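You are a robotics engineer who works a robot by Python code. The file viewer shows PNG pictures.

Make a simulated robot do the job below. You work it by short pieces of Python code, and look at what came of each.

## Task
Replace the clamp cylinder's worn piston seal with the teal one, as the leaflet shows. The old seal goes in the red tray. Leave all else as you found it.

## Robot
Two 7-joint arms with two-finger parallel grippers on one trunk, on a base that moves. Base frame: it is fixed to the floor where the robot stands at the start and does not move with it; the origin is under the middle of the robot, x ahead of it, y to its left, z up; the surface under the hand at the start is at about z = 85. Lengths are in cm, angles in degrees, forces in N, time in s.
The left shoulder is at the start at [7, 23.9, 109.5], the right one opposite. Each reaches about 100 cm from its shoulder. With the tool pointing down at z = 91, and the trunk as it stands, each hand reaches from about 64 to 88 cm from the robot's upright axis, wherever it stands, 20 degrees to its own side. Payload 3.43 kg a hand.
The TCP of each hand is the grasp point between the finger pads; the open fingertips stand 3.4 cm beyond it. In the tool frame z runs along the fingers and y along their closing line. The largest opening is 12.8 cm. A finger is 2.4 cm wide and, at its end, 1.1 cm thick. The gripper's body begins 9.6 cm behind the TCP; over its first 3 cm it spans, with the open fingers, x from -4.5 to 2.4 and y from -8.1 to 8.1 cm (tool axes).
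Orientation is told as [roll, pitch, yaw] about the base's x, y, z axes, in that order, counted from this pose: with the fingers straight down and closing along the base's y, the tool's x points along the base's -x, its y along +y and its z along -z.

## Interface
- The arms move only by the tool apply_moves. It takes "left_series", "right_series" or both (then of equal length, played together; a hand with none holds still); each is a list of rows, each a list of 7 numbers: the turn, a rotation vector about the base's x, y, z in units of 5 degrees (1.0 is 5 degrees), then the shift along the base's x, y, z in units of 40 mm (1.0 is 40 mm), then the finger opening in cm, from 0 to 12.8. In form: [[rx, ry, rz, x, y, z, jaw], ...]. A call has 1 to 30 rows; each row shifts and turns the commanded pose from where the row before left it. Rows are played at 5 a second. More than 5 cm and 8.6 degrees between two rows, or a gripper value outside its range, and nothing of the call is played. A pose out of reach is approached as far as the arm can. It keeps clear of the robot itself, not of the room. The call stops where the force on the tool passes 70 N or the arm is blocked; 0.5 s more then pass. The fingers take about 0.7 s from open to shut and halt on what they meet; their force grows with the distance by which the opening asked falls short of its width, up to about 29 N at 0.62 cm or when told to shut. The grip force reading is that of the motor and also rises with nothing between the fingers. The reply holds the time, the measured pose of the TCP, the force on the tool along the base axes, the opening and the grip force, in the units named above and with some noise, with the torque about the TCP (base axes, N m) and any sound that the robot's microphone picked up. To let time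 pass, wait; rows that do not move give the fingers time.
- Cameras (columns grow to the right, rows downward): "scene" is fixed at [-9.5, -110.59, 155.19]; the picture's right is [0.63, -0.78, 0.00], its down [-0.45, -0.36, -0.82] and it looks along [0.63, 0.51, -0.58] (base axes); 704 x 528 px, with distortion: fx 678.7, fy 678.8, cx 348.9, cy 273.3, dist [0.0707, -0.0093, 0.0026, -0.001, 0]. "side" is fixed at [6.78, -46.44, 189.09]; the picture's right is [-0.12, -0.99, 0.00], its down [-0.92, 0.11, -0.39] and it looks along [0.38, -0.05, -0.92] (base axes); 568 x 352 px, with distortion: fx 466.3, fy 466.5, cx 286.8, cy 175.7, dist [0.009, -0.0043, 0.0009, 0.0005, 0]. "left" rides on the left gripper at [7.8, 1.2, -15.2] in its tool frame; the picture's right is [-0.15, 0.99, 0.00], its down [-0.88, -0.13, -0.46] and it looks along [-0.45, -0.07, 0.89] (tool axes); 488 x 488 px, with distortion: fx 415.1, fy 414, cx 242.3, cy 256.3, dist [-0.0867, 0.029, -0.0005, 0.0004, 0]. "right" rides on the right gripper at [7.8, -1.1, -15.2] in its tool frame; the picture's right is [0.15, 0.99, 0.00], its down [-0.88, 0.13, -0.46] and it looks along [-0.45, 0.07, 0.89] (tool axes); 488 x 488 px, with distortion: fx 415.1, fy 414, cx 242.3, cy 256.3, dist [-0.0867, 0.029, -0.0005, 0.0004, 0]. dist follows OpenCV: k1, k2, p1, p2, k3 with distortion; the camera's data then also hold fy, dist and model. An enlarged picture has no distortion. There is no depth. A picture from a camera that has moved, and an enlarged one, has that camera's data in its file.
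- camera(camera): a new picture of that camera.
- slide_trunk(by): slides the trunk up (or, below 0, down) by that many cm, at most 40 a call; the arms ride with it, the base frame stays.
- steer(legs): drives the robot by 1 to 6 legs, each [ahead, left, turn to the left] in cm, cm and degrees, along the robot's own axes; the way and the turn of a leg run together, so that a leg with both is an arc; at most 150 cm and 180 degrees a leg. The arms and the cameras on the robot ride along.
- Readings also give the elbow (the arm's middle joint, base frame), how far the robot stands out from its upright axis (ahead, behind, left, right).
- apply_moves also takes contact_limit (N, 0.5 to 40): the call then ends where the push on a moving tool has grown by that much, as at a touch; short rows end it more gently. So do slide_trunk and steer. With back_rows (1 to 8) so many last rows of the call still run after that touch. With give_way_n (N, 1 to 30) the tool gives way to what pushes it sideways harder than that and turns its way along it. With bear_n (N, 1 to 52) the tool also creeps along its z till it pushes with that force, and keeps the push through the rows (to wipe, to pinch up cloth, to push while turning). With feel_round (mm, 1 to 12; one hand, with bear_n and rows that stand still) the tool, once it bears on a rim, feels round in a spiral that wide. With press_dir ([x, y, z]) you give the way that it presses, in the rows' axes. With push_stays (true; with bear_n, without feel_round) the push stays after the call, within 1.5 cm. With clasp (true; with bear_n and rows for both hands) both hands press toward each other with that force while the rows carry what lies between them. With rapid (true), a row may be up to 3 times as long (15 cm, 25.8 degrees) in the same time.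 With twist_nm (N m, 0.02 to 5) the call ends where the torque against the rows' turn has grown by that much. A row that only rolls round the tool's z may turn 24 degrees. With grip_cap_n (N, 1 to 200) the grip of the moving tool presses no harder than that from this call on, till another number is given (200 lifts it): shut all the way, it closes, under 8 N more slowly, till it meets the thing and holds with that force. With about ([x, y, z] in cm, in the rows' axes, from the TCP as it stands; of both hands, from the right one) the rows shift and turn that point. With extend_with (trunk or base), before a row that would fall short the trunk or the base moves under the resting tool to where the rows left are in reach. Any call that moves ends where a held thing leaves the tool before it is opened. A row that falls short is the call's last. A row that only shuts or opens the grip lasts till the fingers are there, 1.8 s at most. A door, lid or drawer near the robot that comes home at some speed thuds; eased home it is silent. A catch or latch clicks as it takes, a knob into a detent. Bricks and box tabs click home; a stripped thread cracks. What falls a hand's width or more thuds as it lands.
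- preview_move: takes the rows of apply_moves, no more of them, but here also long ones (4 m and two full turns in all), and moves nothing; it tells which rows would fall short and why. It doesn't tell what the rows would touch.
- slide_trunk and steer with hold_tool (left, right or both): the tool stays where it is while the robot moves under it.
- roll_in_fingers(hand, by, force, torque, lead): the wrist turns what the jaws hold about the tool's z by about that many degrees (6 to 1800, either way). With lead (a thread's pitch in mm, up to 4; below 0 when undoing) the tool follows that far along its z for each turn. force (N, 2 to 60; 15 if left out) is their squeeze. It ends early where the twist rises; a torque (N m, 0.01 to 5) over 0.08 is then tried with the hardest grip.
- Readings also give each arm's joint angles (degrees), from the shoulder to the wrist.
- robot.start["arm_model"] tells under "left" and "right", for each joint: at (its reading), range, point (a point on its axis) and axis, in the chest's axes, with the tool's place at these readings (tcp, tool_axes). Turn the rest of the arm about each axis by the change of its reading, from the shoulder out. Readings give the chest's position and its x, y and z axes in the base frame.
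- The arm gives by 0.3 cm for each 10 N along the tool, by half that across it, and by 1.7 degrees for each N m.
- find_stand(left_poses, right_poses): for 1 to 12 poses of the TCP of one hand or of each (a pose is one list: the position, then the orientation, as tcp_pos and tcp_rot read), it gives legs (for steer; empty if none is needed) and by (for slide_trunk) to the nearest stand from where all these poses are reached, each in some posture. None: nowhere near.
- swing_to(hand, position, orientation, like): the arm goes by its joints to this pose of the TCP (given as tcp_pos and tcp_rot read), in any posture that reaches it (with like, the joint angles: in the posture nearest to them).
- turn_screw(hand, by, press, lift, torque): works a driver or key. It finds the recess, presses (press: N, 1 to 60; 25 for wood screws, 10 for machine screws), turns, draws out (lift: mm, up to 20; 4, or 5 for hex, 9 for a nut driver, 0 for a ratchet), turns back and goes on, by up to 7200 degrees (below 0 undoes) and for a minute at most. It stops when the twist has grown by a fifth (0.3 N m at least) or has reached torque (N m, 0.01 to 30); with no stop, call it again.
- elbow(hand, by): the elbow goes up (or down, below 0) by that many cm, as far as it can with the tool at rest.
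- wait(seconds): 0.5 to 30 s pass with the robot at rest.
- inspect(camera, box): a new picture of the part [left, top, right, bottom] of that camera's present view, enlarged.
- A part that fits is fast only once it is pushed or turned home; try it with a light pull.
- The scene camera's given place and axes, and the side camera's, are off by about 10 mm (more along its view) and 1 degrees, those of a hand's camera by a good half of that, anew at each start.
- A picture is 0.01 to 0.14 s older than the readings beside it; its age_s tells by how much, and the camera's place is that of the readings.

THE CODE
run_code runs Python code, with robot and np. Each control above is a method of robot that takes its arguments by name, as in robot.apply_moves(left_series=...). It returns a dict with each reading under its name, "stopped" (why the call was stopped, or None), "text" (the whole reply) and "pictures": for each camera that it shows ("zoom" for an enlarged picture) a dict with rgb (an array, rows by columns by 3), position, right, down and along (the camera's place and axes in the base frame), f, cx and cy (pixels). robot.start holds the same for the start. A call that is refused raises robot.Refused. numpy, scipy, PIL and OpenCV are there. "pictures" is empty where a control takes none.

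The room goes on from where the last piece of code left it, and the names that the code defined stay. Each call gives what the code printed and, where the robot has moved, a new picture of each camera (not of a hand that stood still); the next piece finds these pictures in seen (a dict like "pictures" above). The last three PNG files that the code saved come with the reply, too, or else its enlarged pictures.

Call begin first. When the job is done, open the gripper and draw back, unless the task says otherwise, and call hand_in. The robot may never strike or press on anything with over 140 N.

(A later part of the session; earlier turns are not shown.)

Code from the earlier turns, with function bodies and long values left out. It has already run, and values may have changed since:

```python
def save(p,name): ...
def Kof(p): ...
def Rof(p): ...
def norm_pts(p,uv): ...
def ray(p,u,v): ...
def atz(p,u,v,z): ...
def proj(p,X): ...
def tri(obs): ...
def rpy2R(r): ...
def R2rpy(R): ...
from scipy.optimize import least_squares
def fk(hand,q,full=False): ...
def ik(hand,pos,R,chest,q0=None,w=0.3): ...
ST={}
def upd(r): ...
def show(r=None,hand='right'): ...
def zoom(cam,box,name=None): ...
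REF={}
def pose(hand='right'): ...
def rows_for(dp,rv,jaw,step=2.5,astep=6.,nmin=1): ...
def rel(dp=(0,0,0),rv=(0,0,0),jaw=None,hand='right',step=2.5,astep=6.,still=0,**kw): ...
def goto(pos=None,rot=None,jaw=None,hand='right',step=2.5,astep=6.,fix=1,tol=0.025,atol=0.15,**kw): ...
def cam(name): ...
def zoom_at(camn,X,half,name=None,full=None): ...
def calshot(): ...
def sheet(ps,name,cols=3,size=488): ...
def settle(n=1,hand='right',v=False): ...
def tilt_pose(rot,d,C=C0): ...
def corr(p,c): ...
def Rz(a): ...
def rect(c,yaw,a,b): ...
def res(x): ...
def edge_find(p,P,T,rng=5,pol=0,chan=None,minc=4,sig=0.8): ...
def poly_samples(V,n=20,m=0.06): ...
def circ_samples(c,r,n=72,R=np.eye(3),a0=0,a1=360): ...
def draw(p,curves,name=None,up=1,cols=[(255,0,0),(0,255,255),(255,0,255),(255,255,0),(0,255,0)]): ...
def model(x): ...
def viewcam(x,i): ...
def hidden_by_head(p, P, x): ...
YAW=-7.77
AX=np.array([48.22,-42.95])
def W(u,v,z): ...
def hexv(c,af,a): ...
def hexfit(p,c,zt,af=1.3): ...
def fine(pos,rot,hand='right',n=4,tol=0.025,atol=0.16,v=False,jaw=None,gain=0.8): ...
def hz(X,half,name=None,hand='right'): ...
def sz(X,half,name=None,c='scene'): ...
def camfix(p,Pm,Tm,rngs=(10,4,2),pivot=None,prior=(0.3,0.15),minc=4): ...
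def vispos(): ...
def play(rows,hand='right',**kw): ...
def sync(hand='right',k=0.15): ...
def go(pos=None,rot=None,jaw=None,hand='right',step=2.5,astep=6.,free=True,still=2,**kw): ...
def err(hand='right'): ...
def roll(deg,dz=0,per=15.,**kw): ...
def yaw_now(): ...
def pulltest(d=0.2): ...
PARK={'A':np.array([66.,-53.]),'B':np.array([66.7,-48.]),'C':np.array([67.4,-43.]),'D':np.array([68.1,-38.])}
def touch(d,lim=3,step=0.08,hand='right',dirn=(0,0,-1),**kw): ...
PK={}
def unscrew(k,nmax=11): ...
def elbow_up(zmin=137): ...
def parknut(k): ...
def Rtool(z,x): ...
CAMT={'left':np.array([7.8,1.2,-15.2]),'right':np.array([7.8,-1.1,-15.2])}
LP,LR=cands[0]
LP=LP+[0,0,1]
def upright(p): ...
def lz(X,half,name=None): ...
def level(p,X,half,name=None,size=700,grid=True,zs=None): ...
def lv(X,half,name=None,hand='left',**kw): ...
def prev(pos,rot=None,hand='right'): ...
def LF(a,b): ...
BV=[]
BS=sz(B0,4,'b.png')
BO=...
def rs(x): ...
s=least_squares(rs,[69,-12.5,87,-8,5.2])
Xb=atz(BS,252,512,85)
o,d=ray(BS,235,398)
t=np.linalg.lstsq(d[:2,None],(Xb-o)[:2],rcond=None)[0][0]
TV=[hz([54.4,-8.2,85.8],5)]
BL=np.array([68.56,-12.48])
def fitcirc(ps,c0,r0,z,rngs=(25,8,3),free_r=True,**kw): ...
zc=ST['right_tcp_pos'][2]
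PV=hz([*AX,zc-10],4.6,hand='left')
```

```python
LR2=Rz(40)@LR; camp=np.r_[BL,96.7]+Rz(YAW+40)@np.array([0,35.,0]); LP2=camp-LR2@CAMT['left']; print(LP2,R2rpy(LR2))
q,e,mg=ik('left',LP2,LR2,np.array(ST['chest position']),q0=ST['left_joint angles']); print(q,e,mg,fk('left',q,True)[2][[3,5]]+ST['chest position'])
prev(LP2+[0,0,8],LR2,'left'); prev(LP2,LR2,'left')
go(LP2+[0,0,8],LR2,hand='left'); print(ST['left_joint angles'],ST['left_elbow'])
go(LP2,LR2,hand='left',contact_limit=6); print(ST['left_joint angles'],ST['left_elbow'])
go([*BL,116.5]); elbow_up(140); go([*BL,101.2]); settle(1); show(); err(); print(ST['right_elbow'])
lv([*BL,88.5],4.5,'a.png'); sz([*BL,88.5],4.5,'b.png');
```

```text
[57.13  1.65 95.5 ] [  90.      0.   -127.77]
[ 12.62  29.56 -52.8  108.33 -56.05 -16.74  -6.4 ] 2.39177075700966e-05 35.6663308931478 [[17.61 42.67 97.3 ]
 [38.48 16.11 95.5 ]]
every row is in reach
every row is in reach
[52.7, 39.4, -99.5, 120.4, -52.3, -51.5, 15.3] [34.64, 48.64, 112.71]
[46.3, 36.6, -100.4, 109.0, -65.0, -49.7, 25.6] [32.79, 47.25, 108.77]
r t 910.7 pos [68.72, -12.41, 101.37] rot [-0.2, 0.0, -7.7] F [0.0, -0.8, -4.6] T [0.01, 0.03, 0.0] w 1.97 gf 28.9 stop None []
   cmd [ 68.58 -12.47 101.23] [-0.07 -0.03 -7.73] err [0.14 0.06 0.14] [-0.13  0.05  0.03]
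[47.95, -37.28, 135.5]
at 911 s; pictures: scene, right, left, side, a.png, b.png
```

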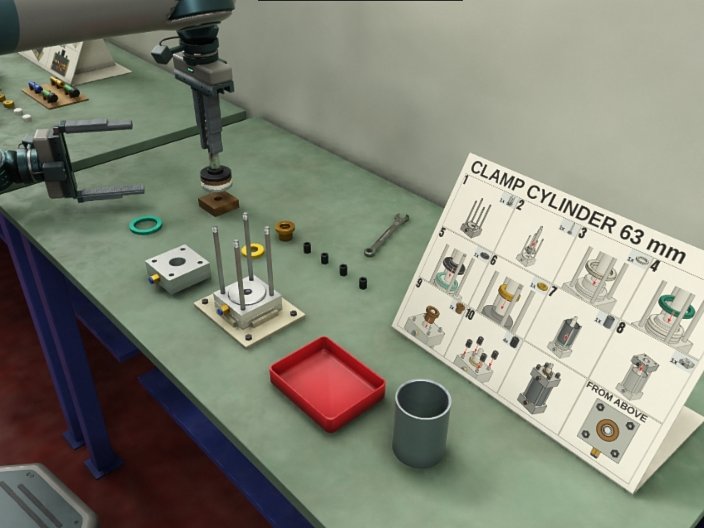

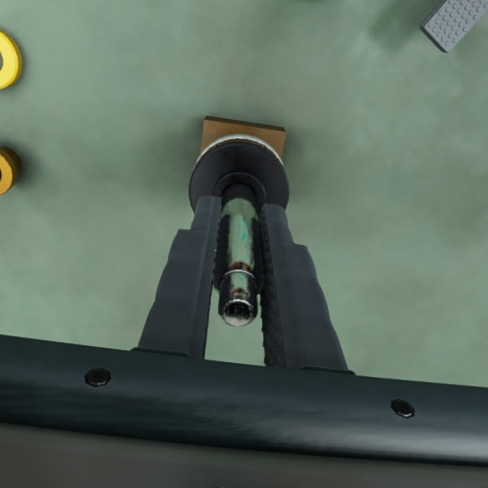

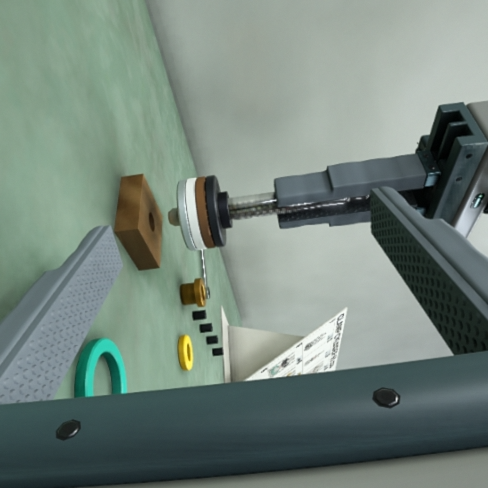

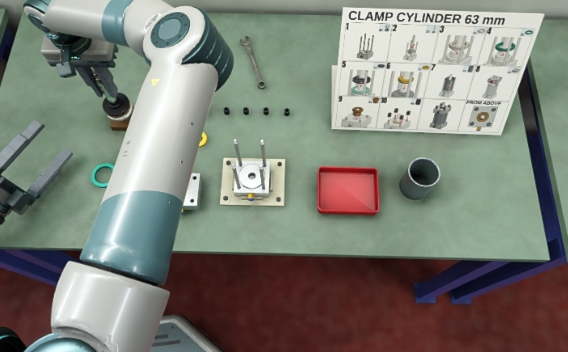

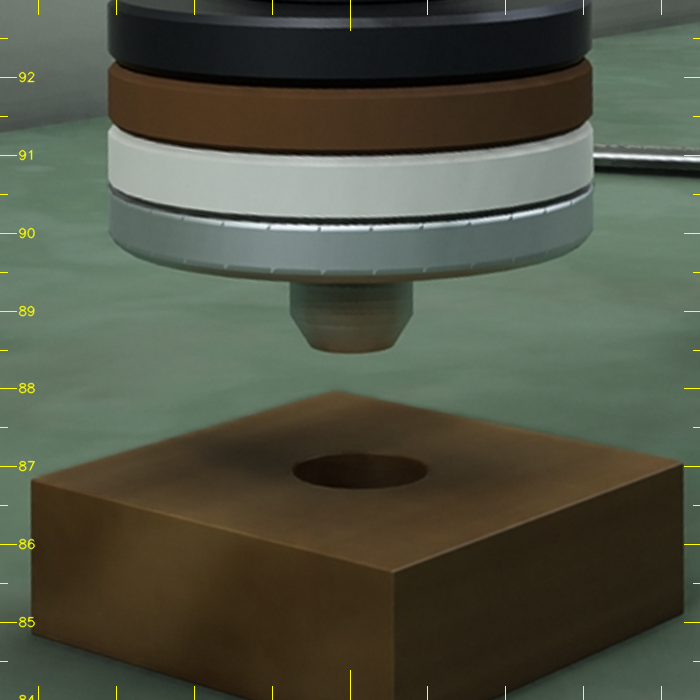

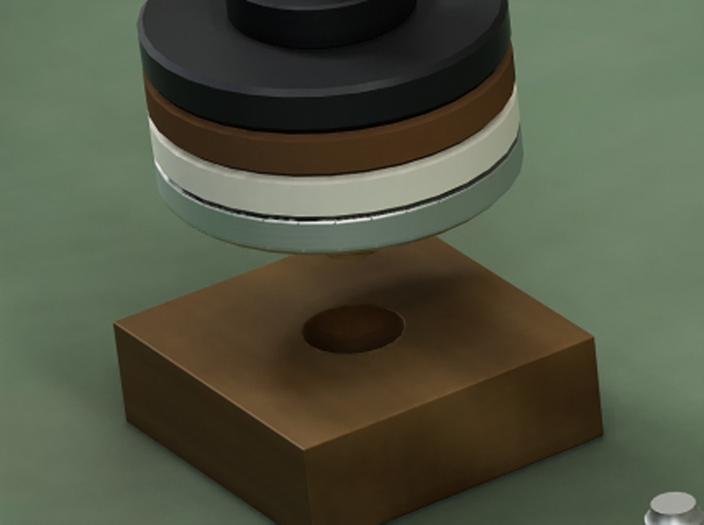

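```python
rel([-0.06,-0.02,-1.2],step=0.4,still=2); show()
a=lv([*BL,88.5],4.5)
r=touch(2.2,lim=4,step=0.1); settle(1); show(); err()
b=lv([*BL,88.5],4.5); sheet([a,b],'a.png',2,700); sz([*BL,88.5],4.5,'b.png');
```

```text
r t 911.9 pos [68.5, -12.64, 100.14] rot [-0.2, 0.0, -7.7] F [0.2, 0.3, -4.4] T [0.0, 0.04, -0.01] w 1.97 gf 29.1 stop None []
STOPPED: stopped in row 22 (right hand): the force on the tool changed by as much as was asked; the commanded pose now lies on the row's line, as far along as the tool got
r t 917.3 pos [68.53, -12.47, 98.3] rot [-0.2, 0.0, -7.7] F [0.0, 0.9, -5.7] T [0.02, 0.01, 0.0] w 1.97 gf 28.5 stop None []
   cmd [ 68.52 -12.49  98.29] [-0.07 -0.03 -7.73] err [0.01 0.02 0.01] [-0.13  0.05  0.03]
at 917 s; pictures: scene, right, side, a.png, b.png
```

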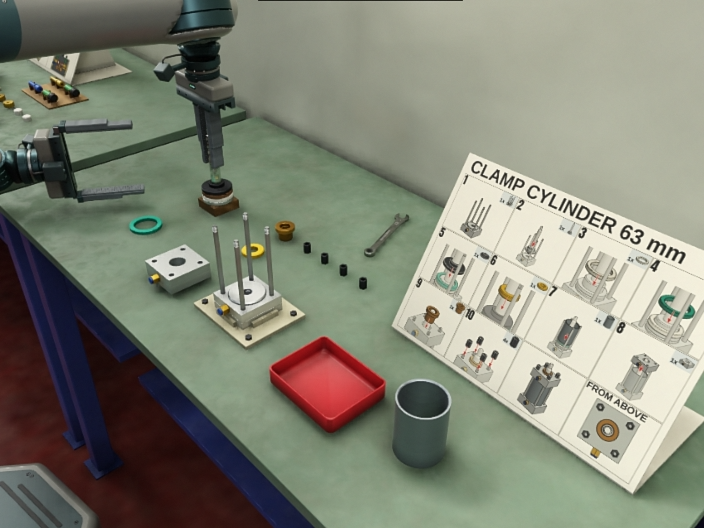

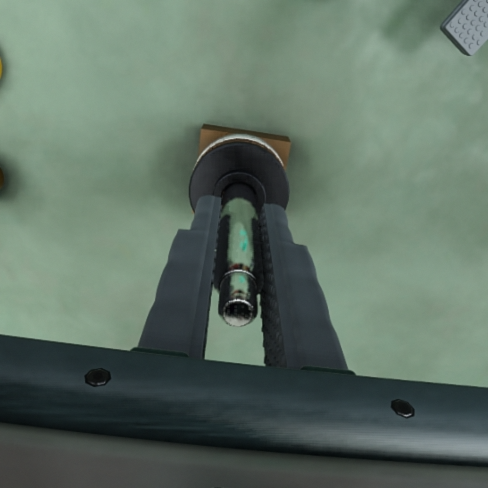

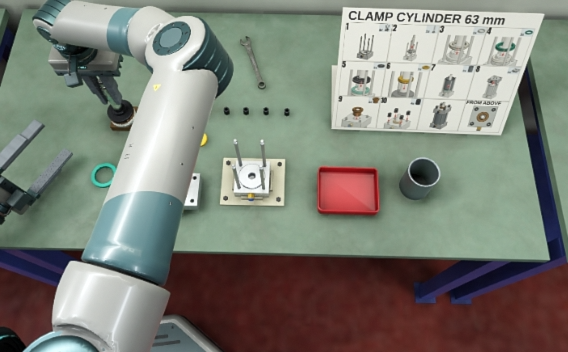

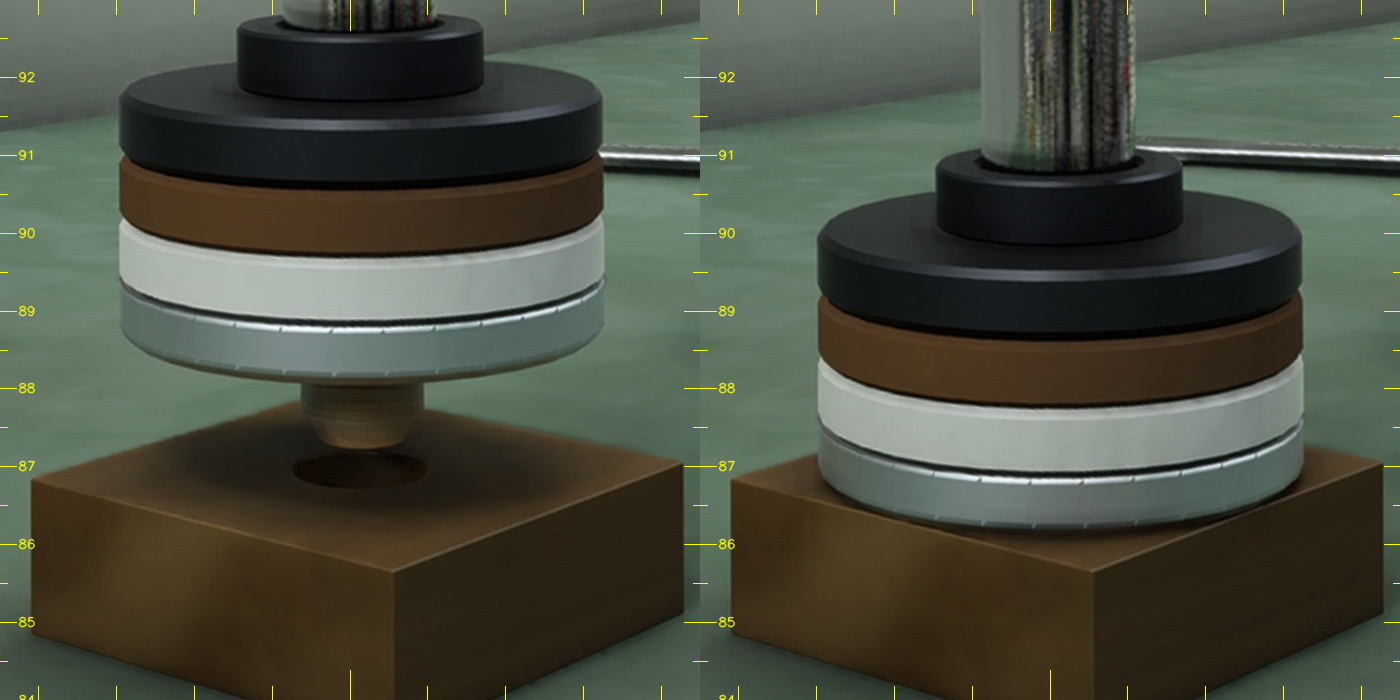

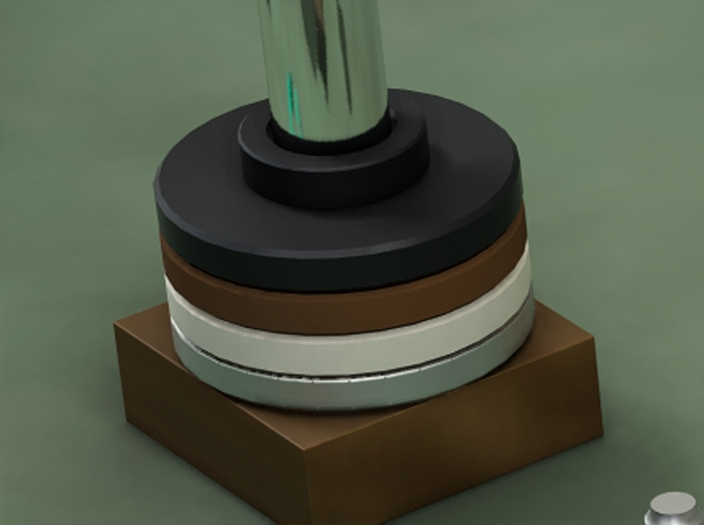

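```python
rel([0,0,-0.15],still=3); show()
rel(jaw=2.3,still=1); rel(jaw=3.2,still=1); show(); go([None,None,108],step=1.0); go([*BL,114])
U=Rz(YAW)@np.array([1.,0,0]); V=Rz(YAW)@np.array([0,1.,0]); Z=np.array([0,0,1.])
ph=np.radians(25); LH_R=Rtool(U*np.cos(ph)-Z*np.sin(ph),Z); LH_P=np.r_[BL,86.98]-2.8*LH_R[:,2]
print(LH_P,R2rpy(LH_R))
ch=np.array(ST['chest position'])
for P in(LH_P,LH_P-8*U+[0,0,2],LH_P-14*U+[0,3,12]):
    q,e,mg=ik('left',P,LH_R,ch,q0=[50,20,-80,100,-30,-50,-60]); print(P,q,round(e,2),round(mg),fk('left',q,True)[2][[3,5]].ravel()+np.r_[ch,ch])
prev(LH_P-14*U+[0,3,12],LH_R,'left')
lv([*BL,94],10,'a.png');
```

```text
r t 918.1 pos [68.55, -12.5, 98.29] rot [-0.1, 0.0, -7.7] F [-1.6, -0.6, -1.8] T [0.08, -0.02, 0.03] w 1.97 gf 28.5 stop None []
r t 919.9 pos [68.58, -12.37, 98.31] rot [-0.1, 0.2, -7.7] F [-0.4, -0.5, -0.1] T [0.01, -0.03, 0.0] w 3.16 gf 0.1 stop None []
[ 66.05 -12.14  88.16] [  0.    65.   172.23]
[ 66.05 -12.14  88.16] [ 40.3    2.69 -81.92  82.6  -23.85 -70.52 -96.76] 0.0 26 [ 35.43  23.01 101.97  44.85  -9.24  98.14]
[ 58.12 -11.06  90.16] [  28.74    4.59  -75.23   97.57  -31.85  -77.26 -107.46] 0.0 28 [ 28.71  24.51  97.14  36.93  -8.16 100.14]
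[ 52.17  -7.24 100.16] [  20.02    4.53  -65.75  120.38  -34.24  -88.02 -127.67] 0.0 24 [ 23.29  24.63  94.49  30.98  -4.35 110.13]
every row is in reach
at 924 s; pictures: scene, right, side, a.png
```

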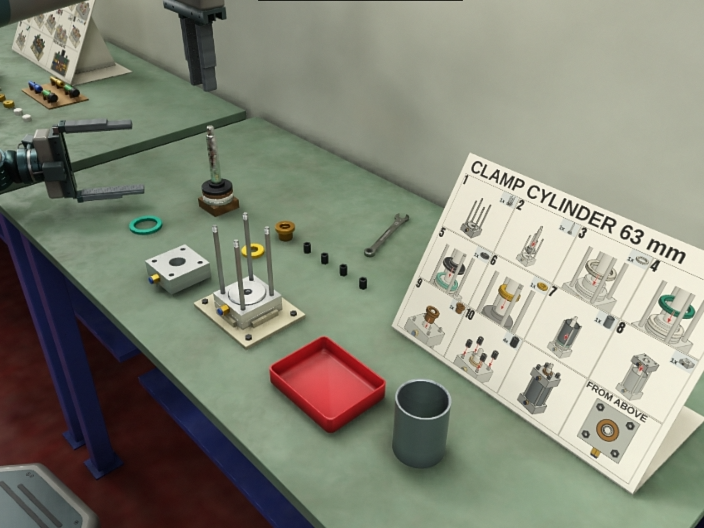

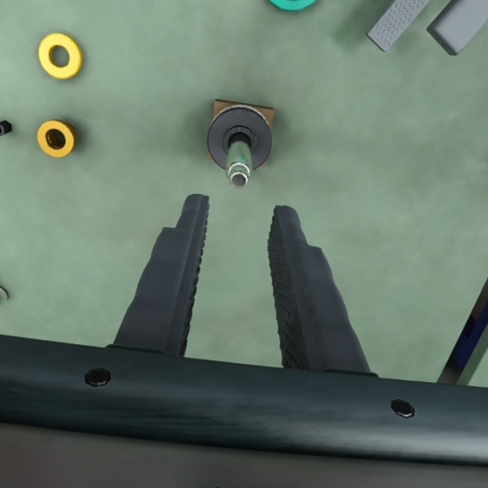

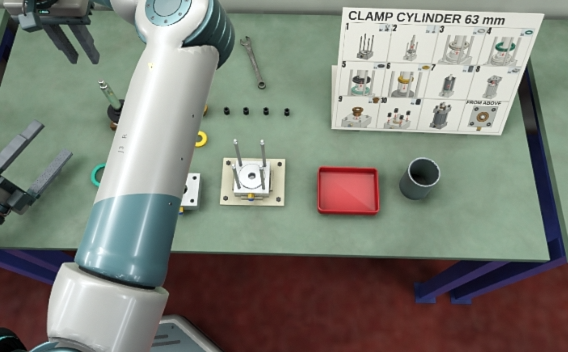

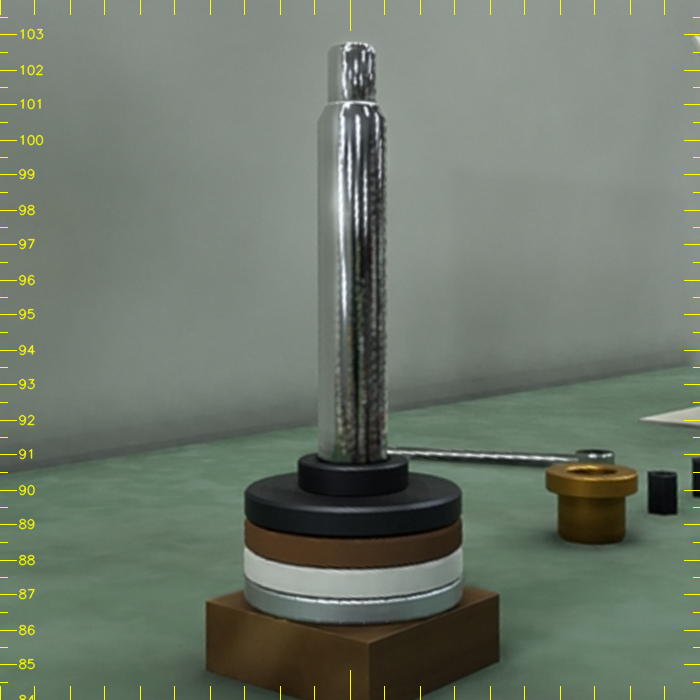

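```python
go(LP2+[-2,0,8],LR2,hand='left')
go(LH_P-14*U+[0,3,13],LH_R,jaw=8.0,hand='left',astep=5); print(ST['left_joint angles'],ST['left_elbow']); err('left')
go(LH_P-7*U+[0,0,4],LH_R,hand='left',contact_limit=6); print(ST['left_joint angles'],ST['left_elbow']); err('left')
p=hz([*BL,88.5],5.5,hand='left')
draw(p,[circ_samples([*BL,90.05],3.05)[0],circ_samples([*BL,87.7],3.1)[0],poly_samples(list(rect([*BL,86.9],YAW,6,6).values()))[0]],'a.png',up=1.5);
```

```text
[72.7, 3.2, -116.8, 122.5, 2.1, -109.9, -65.2] [47.65, 23.44, 120.28]
   cmd [ 52.18  -7.24 101.18] [  0.01  65.03 172.26] err [0.05 0.   0.11] [-0.06 -0.16  0.07]
[68.3, -0.1, -120.0, 100.2, -0.9, -92.7, -63.1] [46.25, 21.11, 116.85]
   cmd [ 59.11 -11.18  92.16] [  0.01  65.03 172.26] err [0.02 0.07 0.01] [-0.06 -0.16  0.07]
at 936 s; pictures: scene, left, side, a.png
```

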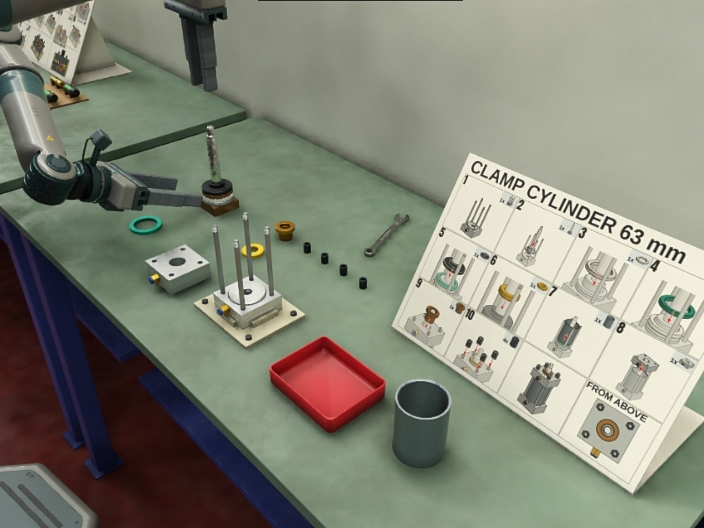

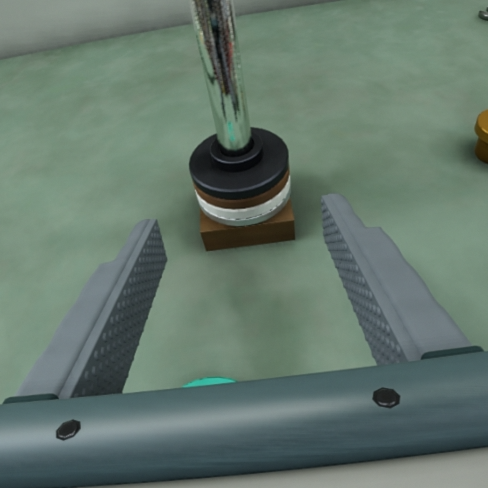

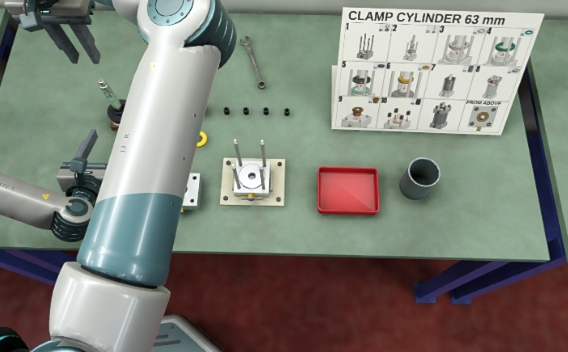

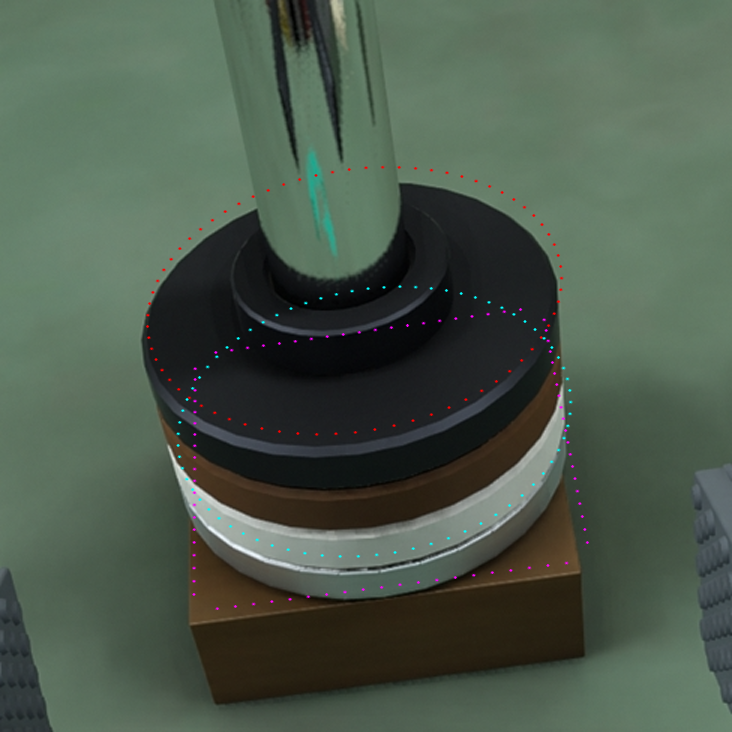

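```python
go(LH_P-4.5*U+[0,0,1.5],LH_R,jaw=7.4,hand='left',step=1,contact_limit=5)
r=go(LH_P,LH_R,hand='left',step=0.5,contact_limit=4); show(hand='left'); err('left'); print(ST['left_elbow'])
sz([*BL,88],5,'a.png'); hz([*BL,88],5.5,'b.png',hand='left');  hz([*BL,88],6,'c.png');
```

```text
l t 940.4 pos [65.91, -12.15, 88.12] rot [0.0, 65.2, 172.3] F [0.5, -0.8, 0.2] T [0.0, -0.01, -0.02] w 7.39 gf 0.1 stop None []
   cmd [ 66.03 -12.14  88.16] [ -0.    65.03 172.24] err [-0.12 -0.01 -0.04] [-0.02 -0.17  0.06]
[45.36, 19.77, 115.78]
at 940 s; pictures: scene, left, side, a.png, b.png, c.png
```

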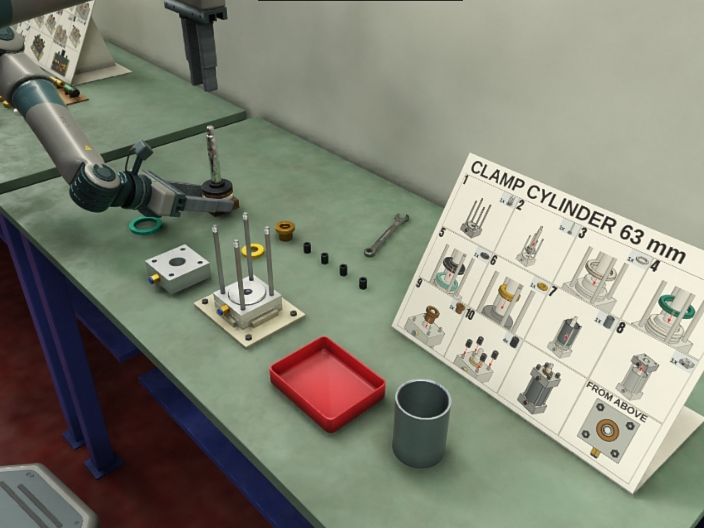

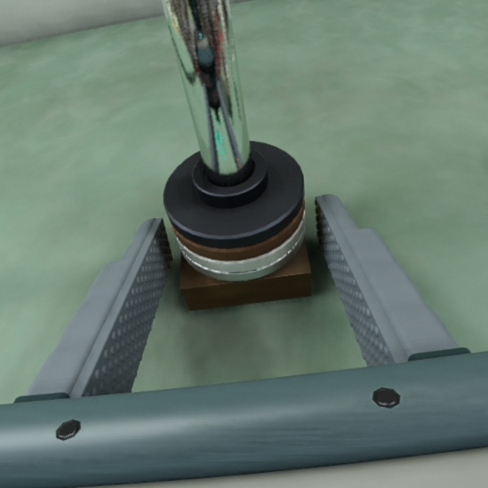

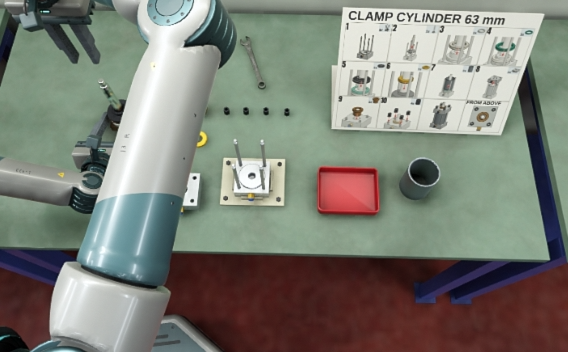

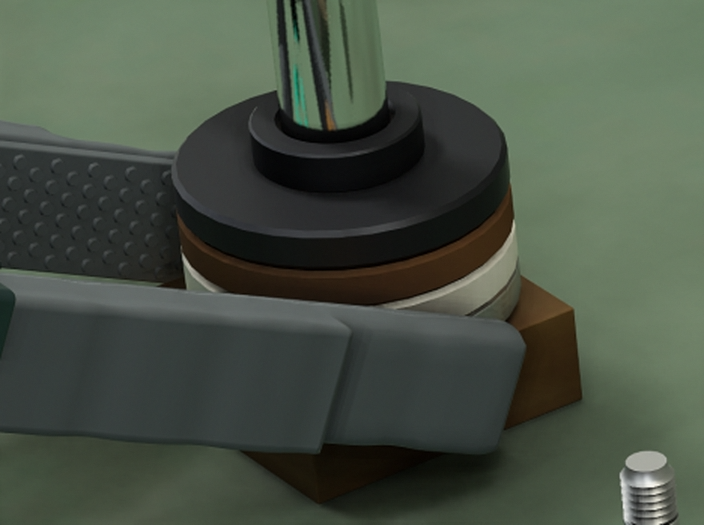

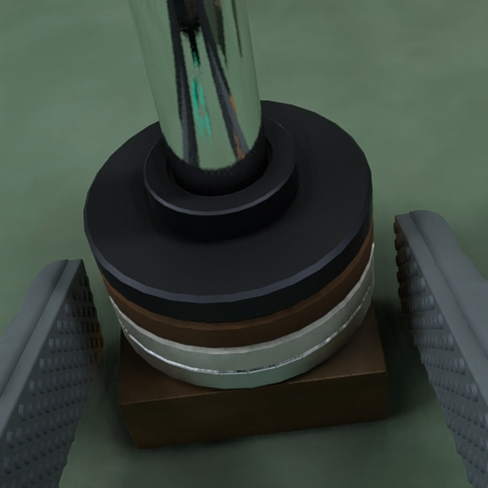

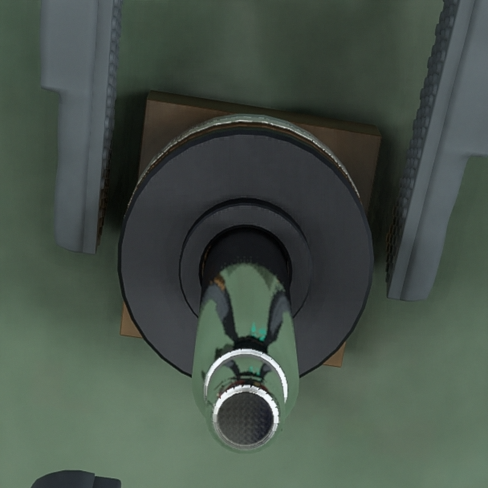

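```python
rel(jaw=6.5,hand='left',still=2); rel(jaw=0,hand='left',still=6,grip_cap_n=8); show(hand='left')
rel(jaw=0,hand='left',still=4,grip_cap_n=200); show(hand='left')
sz([*BL,88],4.5,'a.png'); hz([*BL,88],5,'b.png',hand='left'); p=hz([*BL,90],5,'c.png')
print(fitcirc([p],BL,3.1,90.0,rngs=(10,4,2)))
```

```text
l t 943.4 pos [65.94, -12.15, 88.1] rot [-0.1, 65.1, 172.1] F [0.8, -1.7, 1.4] T [-0.03, -0.01, -0.05] w 6.2 gf 8.4 stop None []
l t 944.4 pos [65.93, -12.13, 88.1] rot [-0.1, 65.1, 172.1] F [0.2, -1.2, 1.9] T [-0.05, -0.03, -0.04] w 6.19 gf 27.9 stop None []
[ 68.43 -12.42   3.13]
at 944 s; pictures: scene, left, side, a.png, b.png, c.png
```

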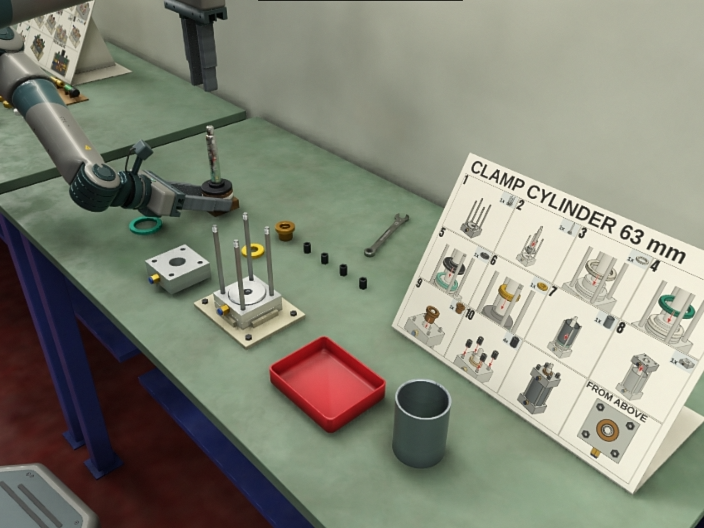

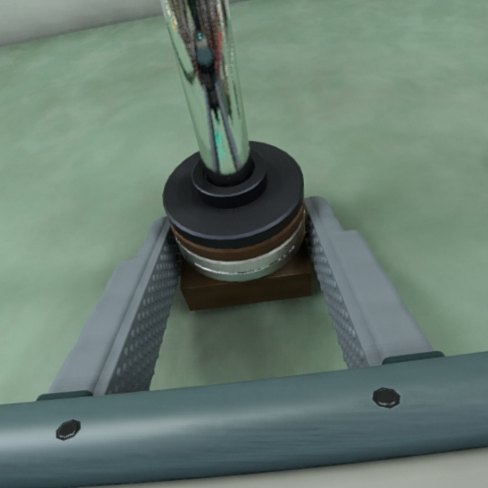

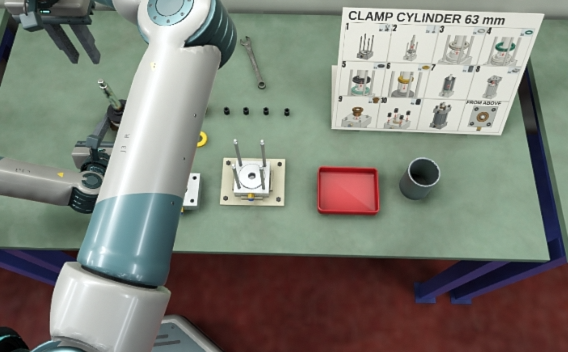

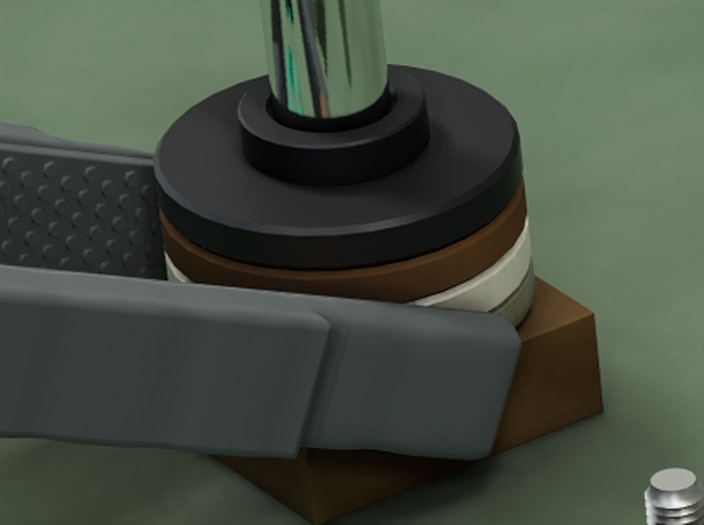

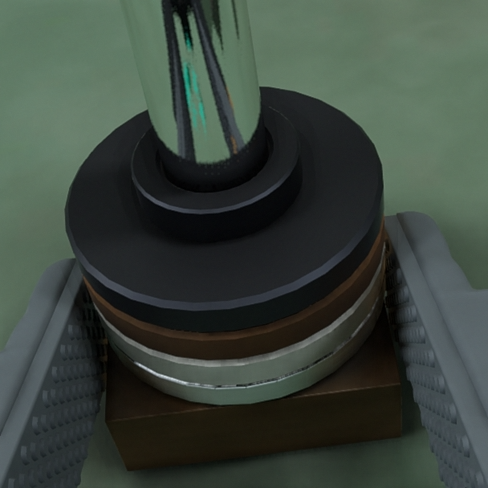

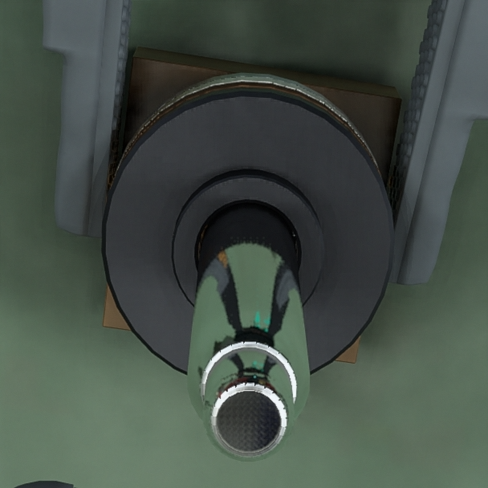

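```python
PX=np.array([68.5,-12.47])
go([*PX,108],[0,0,15],jaw=4.1); go([*PX,101],contact_limit=5); err()
r=go([*PX,94.3],step=0.6,contact_limit=4); show(); err()
r=go([*PX,93.7],step=0.15,contact_limit=3); show(); err()
a=hz([*PX,90],4.5,hand='left')
rel(jaw=0,still=6,grip_cap_n=10); rel(jaw=0,still=3,grip_cap_n=200); show(); show(hand='left')
for i in range(10):
    r=rel([0,0,0.12],still=4); print(i,'Rz',r['right_tcp_pos'][2],r['right_contact_force'],'| Lz',r['left_tcp_pos'][2],r['left_contact_force'],r['right_grip_width'])
    if r['stopped'] or r['right_contact_force'][2]<-14: break
b=hz([*PX,90],4.5,hand='left'); sheet([a,b],'a.png'); sz([*PX,89],4.5,'b.png');
```

```text
cmd [ 68.53 -12.47 101.02] [-0.03  0.   15.  ] err [0.16 0.01 0.08] [-0.07 -0.02  0.  ]
r t 953.1 pos [68.51, -12.59, 94.41] rot [-0.1, 0.0, 14.9] F [0.7, -0.2, -0.2] T [-0.04, 0.0, 0.0] w 4.09 gf 0.0 stop None []
   cmd [ 68.5  -12.49  94.32] [-0.04  0.   14.99] err [ 0.01 -0.1   0.09] [-0.06 -0.02 -0.08]
r t 954.6 pos [68.55, -12.44, 93.73] rot [-0.1, 0.0, 14.9] F [0.3, -0.2, -0.4] T [-0.03, -0.01, 0.0] w 4.09 gf 0.0 stop None []
   cmd [ 68.51 -12.47  93.7 ] [-0.05  0.   14.97] err [0.04 0.03 0.03] [-0.05 -0.01 -0.07]
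r t 957.9 pos [68.49, -12.51, 93.66] rot [0.0, 0.1, 14.8] F [1.9, -1.2, 0.2] T [-0.02, -0.04, 0.01] w 3.02 gf 27.9 stop None []
l t 957.9 pos [65.93, -12.12, 88.1] rot [-0.1, 65.0, 172.2] F [-1.0, -0.2, 0.8] T [-0.12, -0.1, -0.05] w 6.19 gf 28.5 stop None []
0 Rz 93.66 [-0.2, -1.6, -1.9] | Lz 88.1 [-1.4, 1.2, 1.5] 3.02
1 Rz 93.67 [2.4, -0.9, -5.1] | Lz 88.1 [-2.3, 1.1, 0.8] 3.02
2 Rz 93.76 [2.7, -1.1, -6.0] | Lz 88.11 [-2.9, 0.1, 2.1] 3.02
3 Rz 93.71 [3.8, -1.0, -8.8] | Lz 88.17 [-3.3, 0.8, 3.8] 3.02
4 Rz 94.05 [1.4, -0.2, -10.5] | Lz 88.45 [-1.1, 0.3, 7.0] 3.02
NOTE: ['heard: pop']
5 Rz 94.48 [-0.5, 0.5, -0.8] | Lz 88.14 [-1.2, 0.2, 1.5] 3.02
6 Rz 94.61 [0.5, -1.5, -0.9] | Lz 88.15 [-1.0, 1.0, 1.3] 3.02
7 Rz 94.73 [0.0, -0.9, -0.7] | Lz 88.15 [-0.4, -1.2, 1.8] 3.02
8 Rz 94.71 [1.4, -0.8, -0.7] | Lz 88.15 [-0.9, -1.0, 1.3] 3.02
9 Rz 94.82 [0.3, -0.8, -0.1] | Lz 88.15 [-1.5, 0.0, 0.5] 3.02
at 969 s; pictures: scene, right, side, a.png, b.png
```

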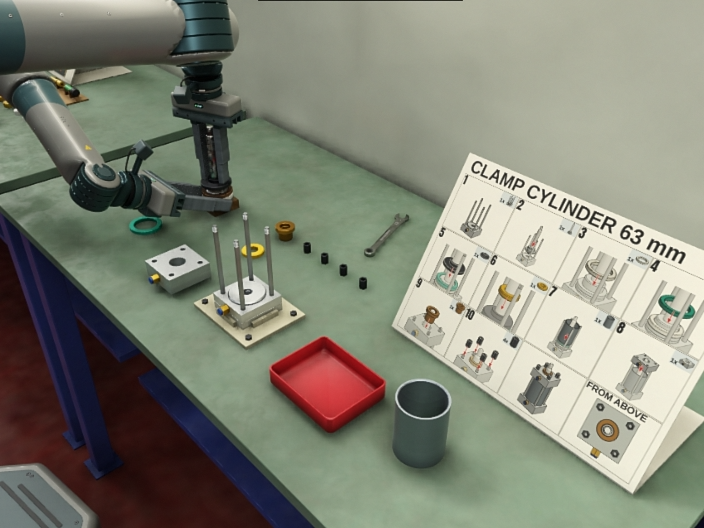

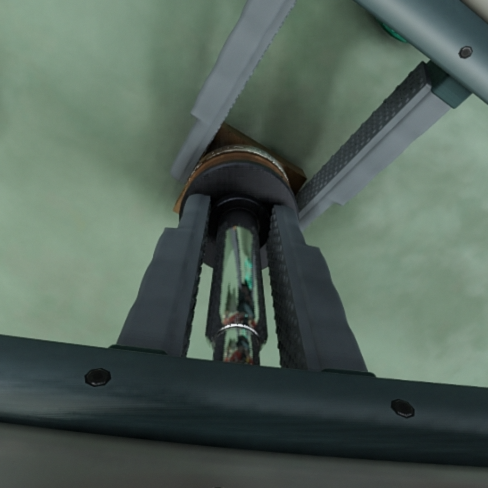

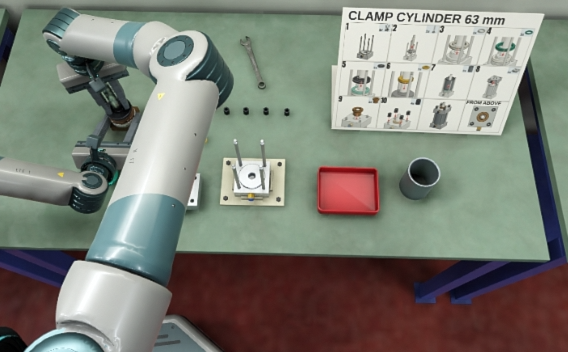

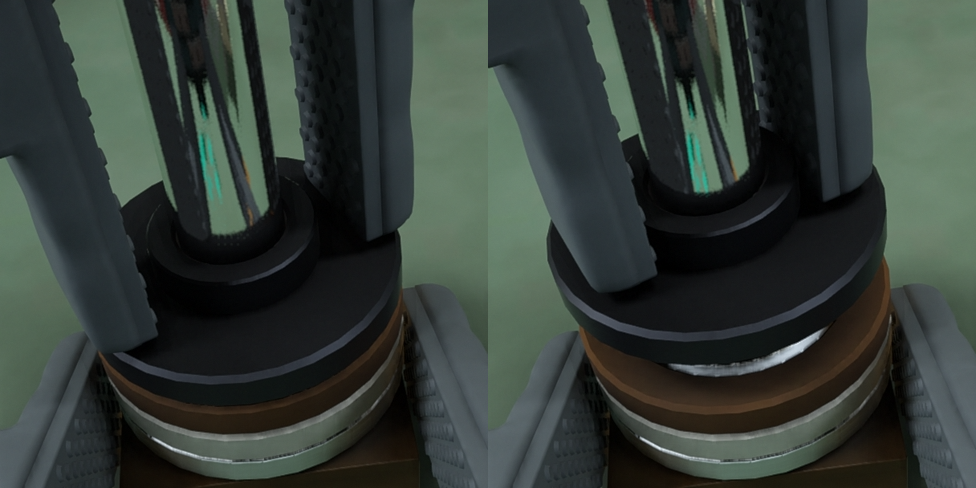

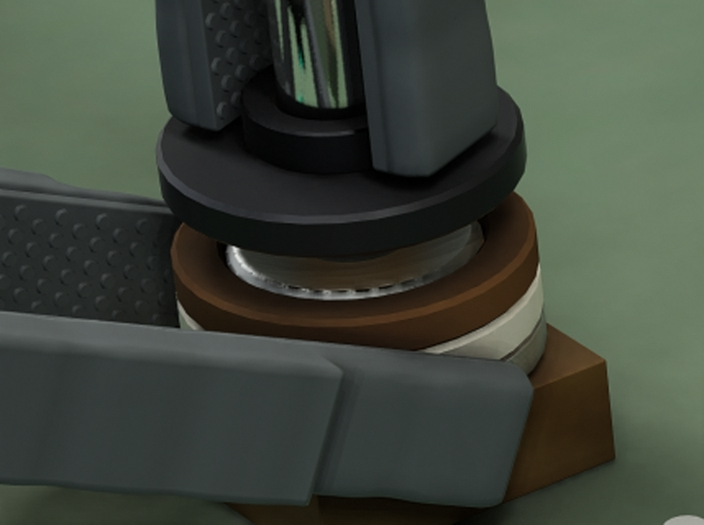

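```python
REF['blk_in_hand']=zoom('right',[150,120,330,300]); REF['blk_in_hand_pose']=pose()
r=touch(14.5,lim=4,step=0.3,dirn=(0,0,1)); settle(1); show(); err()
sz([*PX,104],5,'a.png')
if not r['stopped']:
    PARK['blk']=np.array([74.5,-25.])
    go([None,None,110.5]); go([*PARK['blk'],110.5]); go([*PARK['blk'],90.3],contact_limit=6); print(ST['right_elbow'],ST['right_joint angles'])
    r=touch(1.5,lim=2.5); settle(1); show()
    hz([*PARK['blk'],86],4.5,'b.png')
sz([*PX,89],4.5,'c.png');
```

```text
r t 980.3 pos [68.5, -12.57, 109.51] rot [0.0, 0.2, 14.9] F [-0.1, 0.5, -1.2] T [-0.02, -0.01, -0.02] w 3.02 gf 28.0 stop None [('heard', 'pop')]
   cmd [ 68.51 -12.47 109.4 ] [-0.05  0.   14.97] err [-0.01 -0.1   0.11] [-0.01  0.21 -0.07]
[46.0, -39.52, 126.71] [79.1, 25.3, -104.9, 58.1, 91.5, -68.0, 18.9]
STOPPED: stopped in row 14 (right hand): the force on the tool changed by as much as was asked; the commanded pose now lies on the row's line, as far along as the tool got
r t 995.6 pos [74.5, -25.08, 89.34] rot [-0.1, 0.0, 14.9] F [-0.6, 0.1, -1.4] T [0.01, 0.0, -0.03] w 3.01 gf 27.3 stop None [('heard', 'pop')]
at 996 s; pictures: scene, right, side, a.png, b.png, c.png
```

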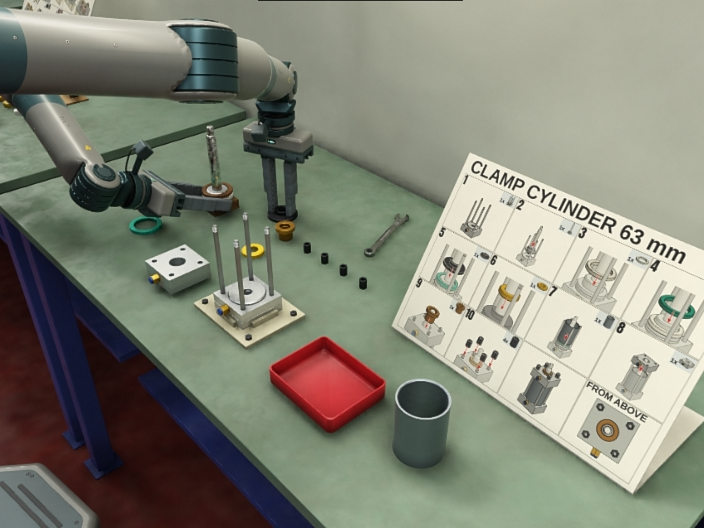

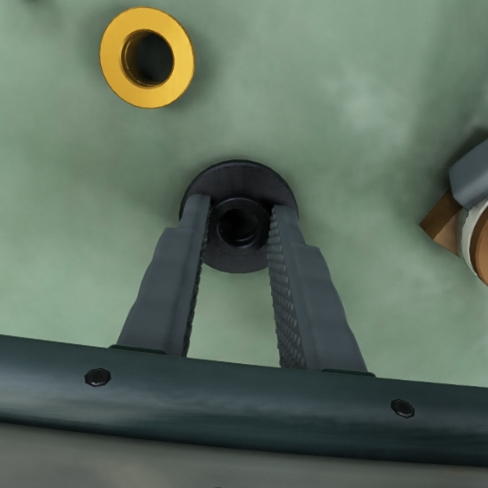

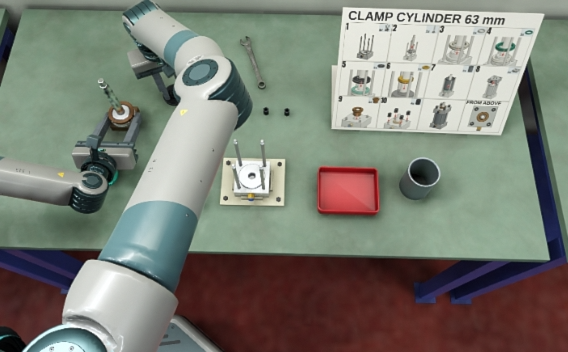

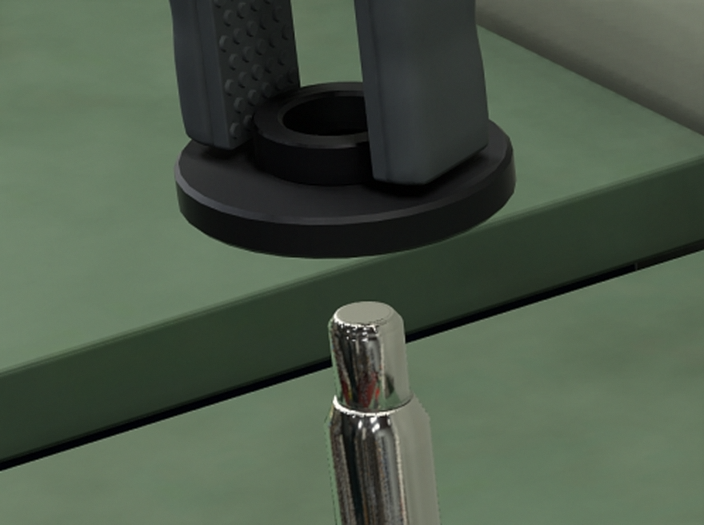

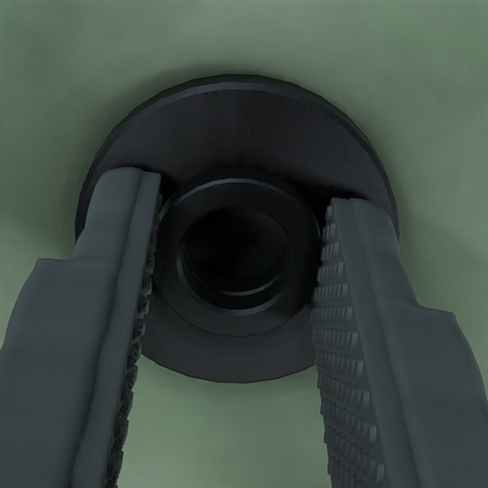

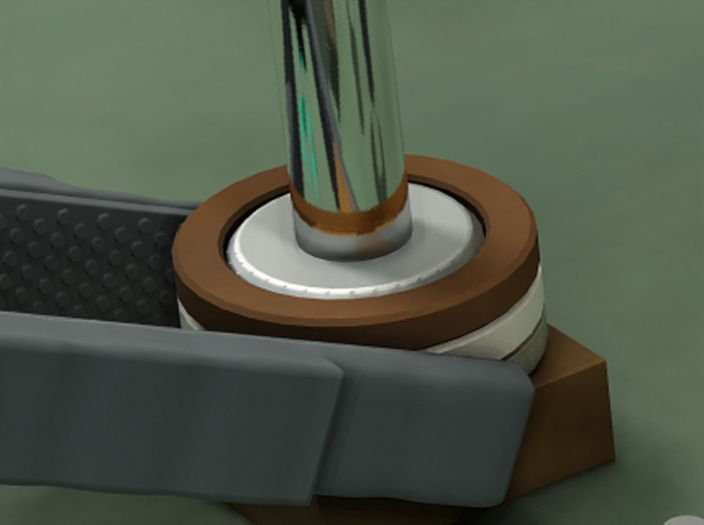

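```python
def upd(r):
    if 'right_tcp_pos' in r: ST.pop('heard',None); ST.update({k:v for k,v in r.items() if k not in('pictures',)})
    if r.get('heard'): print('HEARD',r['heard'],r.get('time_s'))
    return r
rel([0,0,-0.03],still=1); PK['blk']=np.array(ST['right_tcp_pos'])
rel(jaw=3.4,still=1); rel(jaw=4.1,still=1); rel([0,0,2],step=0.6); go([None,None,104]); 
th=np.radians(40); RT=Rtool(V*np.sin(th)-Z*np.cos(th),-V)
def tcp_for_corner(c,R=RT): return np.array(c)-3.4*R[:,2]-1.2*R[:,0]
PS=tcp_for_corner([*PX,88.6]); print(PS,R2rpy(RT))
ch=np.array(ST['chest position'])
for P in(PS,PS-7*V+[0,0,8],PS+[0,0,17]):
    q,e,mg=ik('right',P,RT,ch,q0=[80,30,-100,80,90,-60,-20]); print(P,q,round(e,2),round(mg),fk('right',q,True)[2][[3,5]].ravel()+np.r_[ch,ch])
go([69,-29,108],[0,0,82],jaw=7.4); go(PS-10*V+[0,0,10],RT); elbow_up(133); print(ST['right_elbow'],ST['right_joint angles'])
go(PS-2.5*V+[0,0,3],RT,contact_limit=5); err(); print(ST['right_elbow'])
p=hz([*PX,89],5)
draw(p,[circ_samples([*PX,89.27],3.03)[0],circ_samples([*PX,88.47],3.1)[0]],'a.png',up=1.5);
```

```text
[ 68.33 -13.72  91.98] [ -0.   -40.    82.23]
[ 68.33 -13.72  91.98] [ 51.23  34.46 -60.37  77.52  90.84 -62.29 -55.58] 0.0 53 [ 37.26 -45.88 112.91  66.28 -28.75 110.06]
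[ 67.38 -20.66  99.98] [ 56.63  44.24 -60.69  84.29  98.37 -66.64 -54.85] 0.0 48 [ 35.61 -51.81 118.14  65.34 -35.69 118.06]
[ 68.33 -13.72 108.98] [ 68.17  40.6  -66.52  88.79  99.26 -67.19 -42.09] 0.0 48 [ 39.91 -49.57 123.18  66.28 -28.75 127.06]
[37.47, -54.26, 133.45] [90.9, 48.9, -113.8, 85.9, 133.4, -44.3, -70.4]
   cmd [ 68.   -16.22  95.  ] [ -0.03 -40.02  82.27] err [ 0.04 -0.11  0.11] [ 0.07 -0.14  0.12]
[41.63, -48.96, 129.52]
at 1012 s; pictures: scene, right, side, a.png
```

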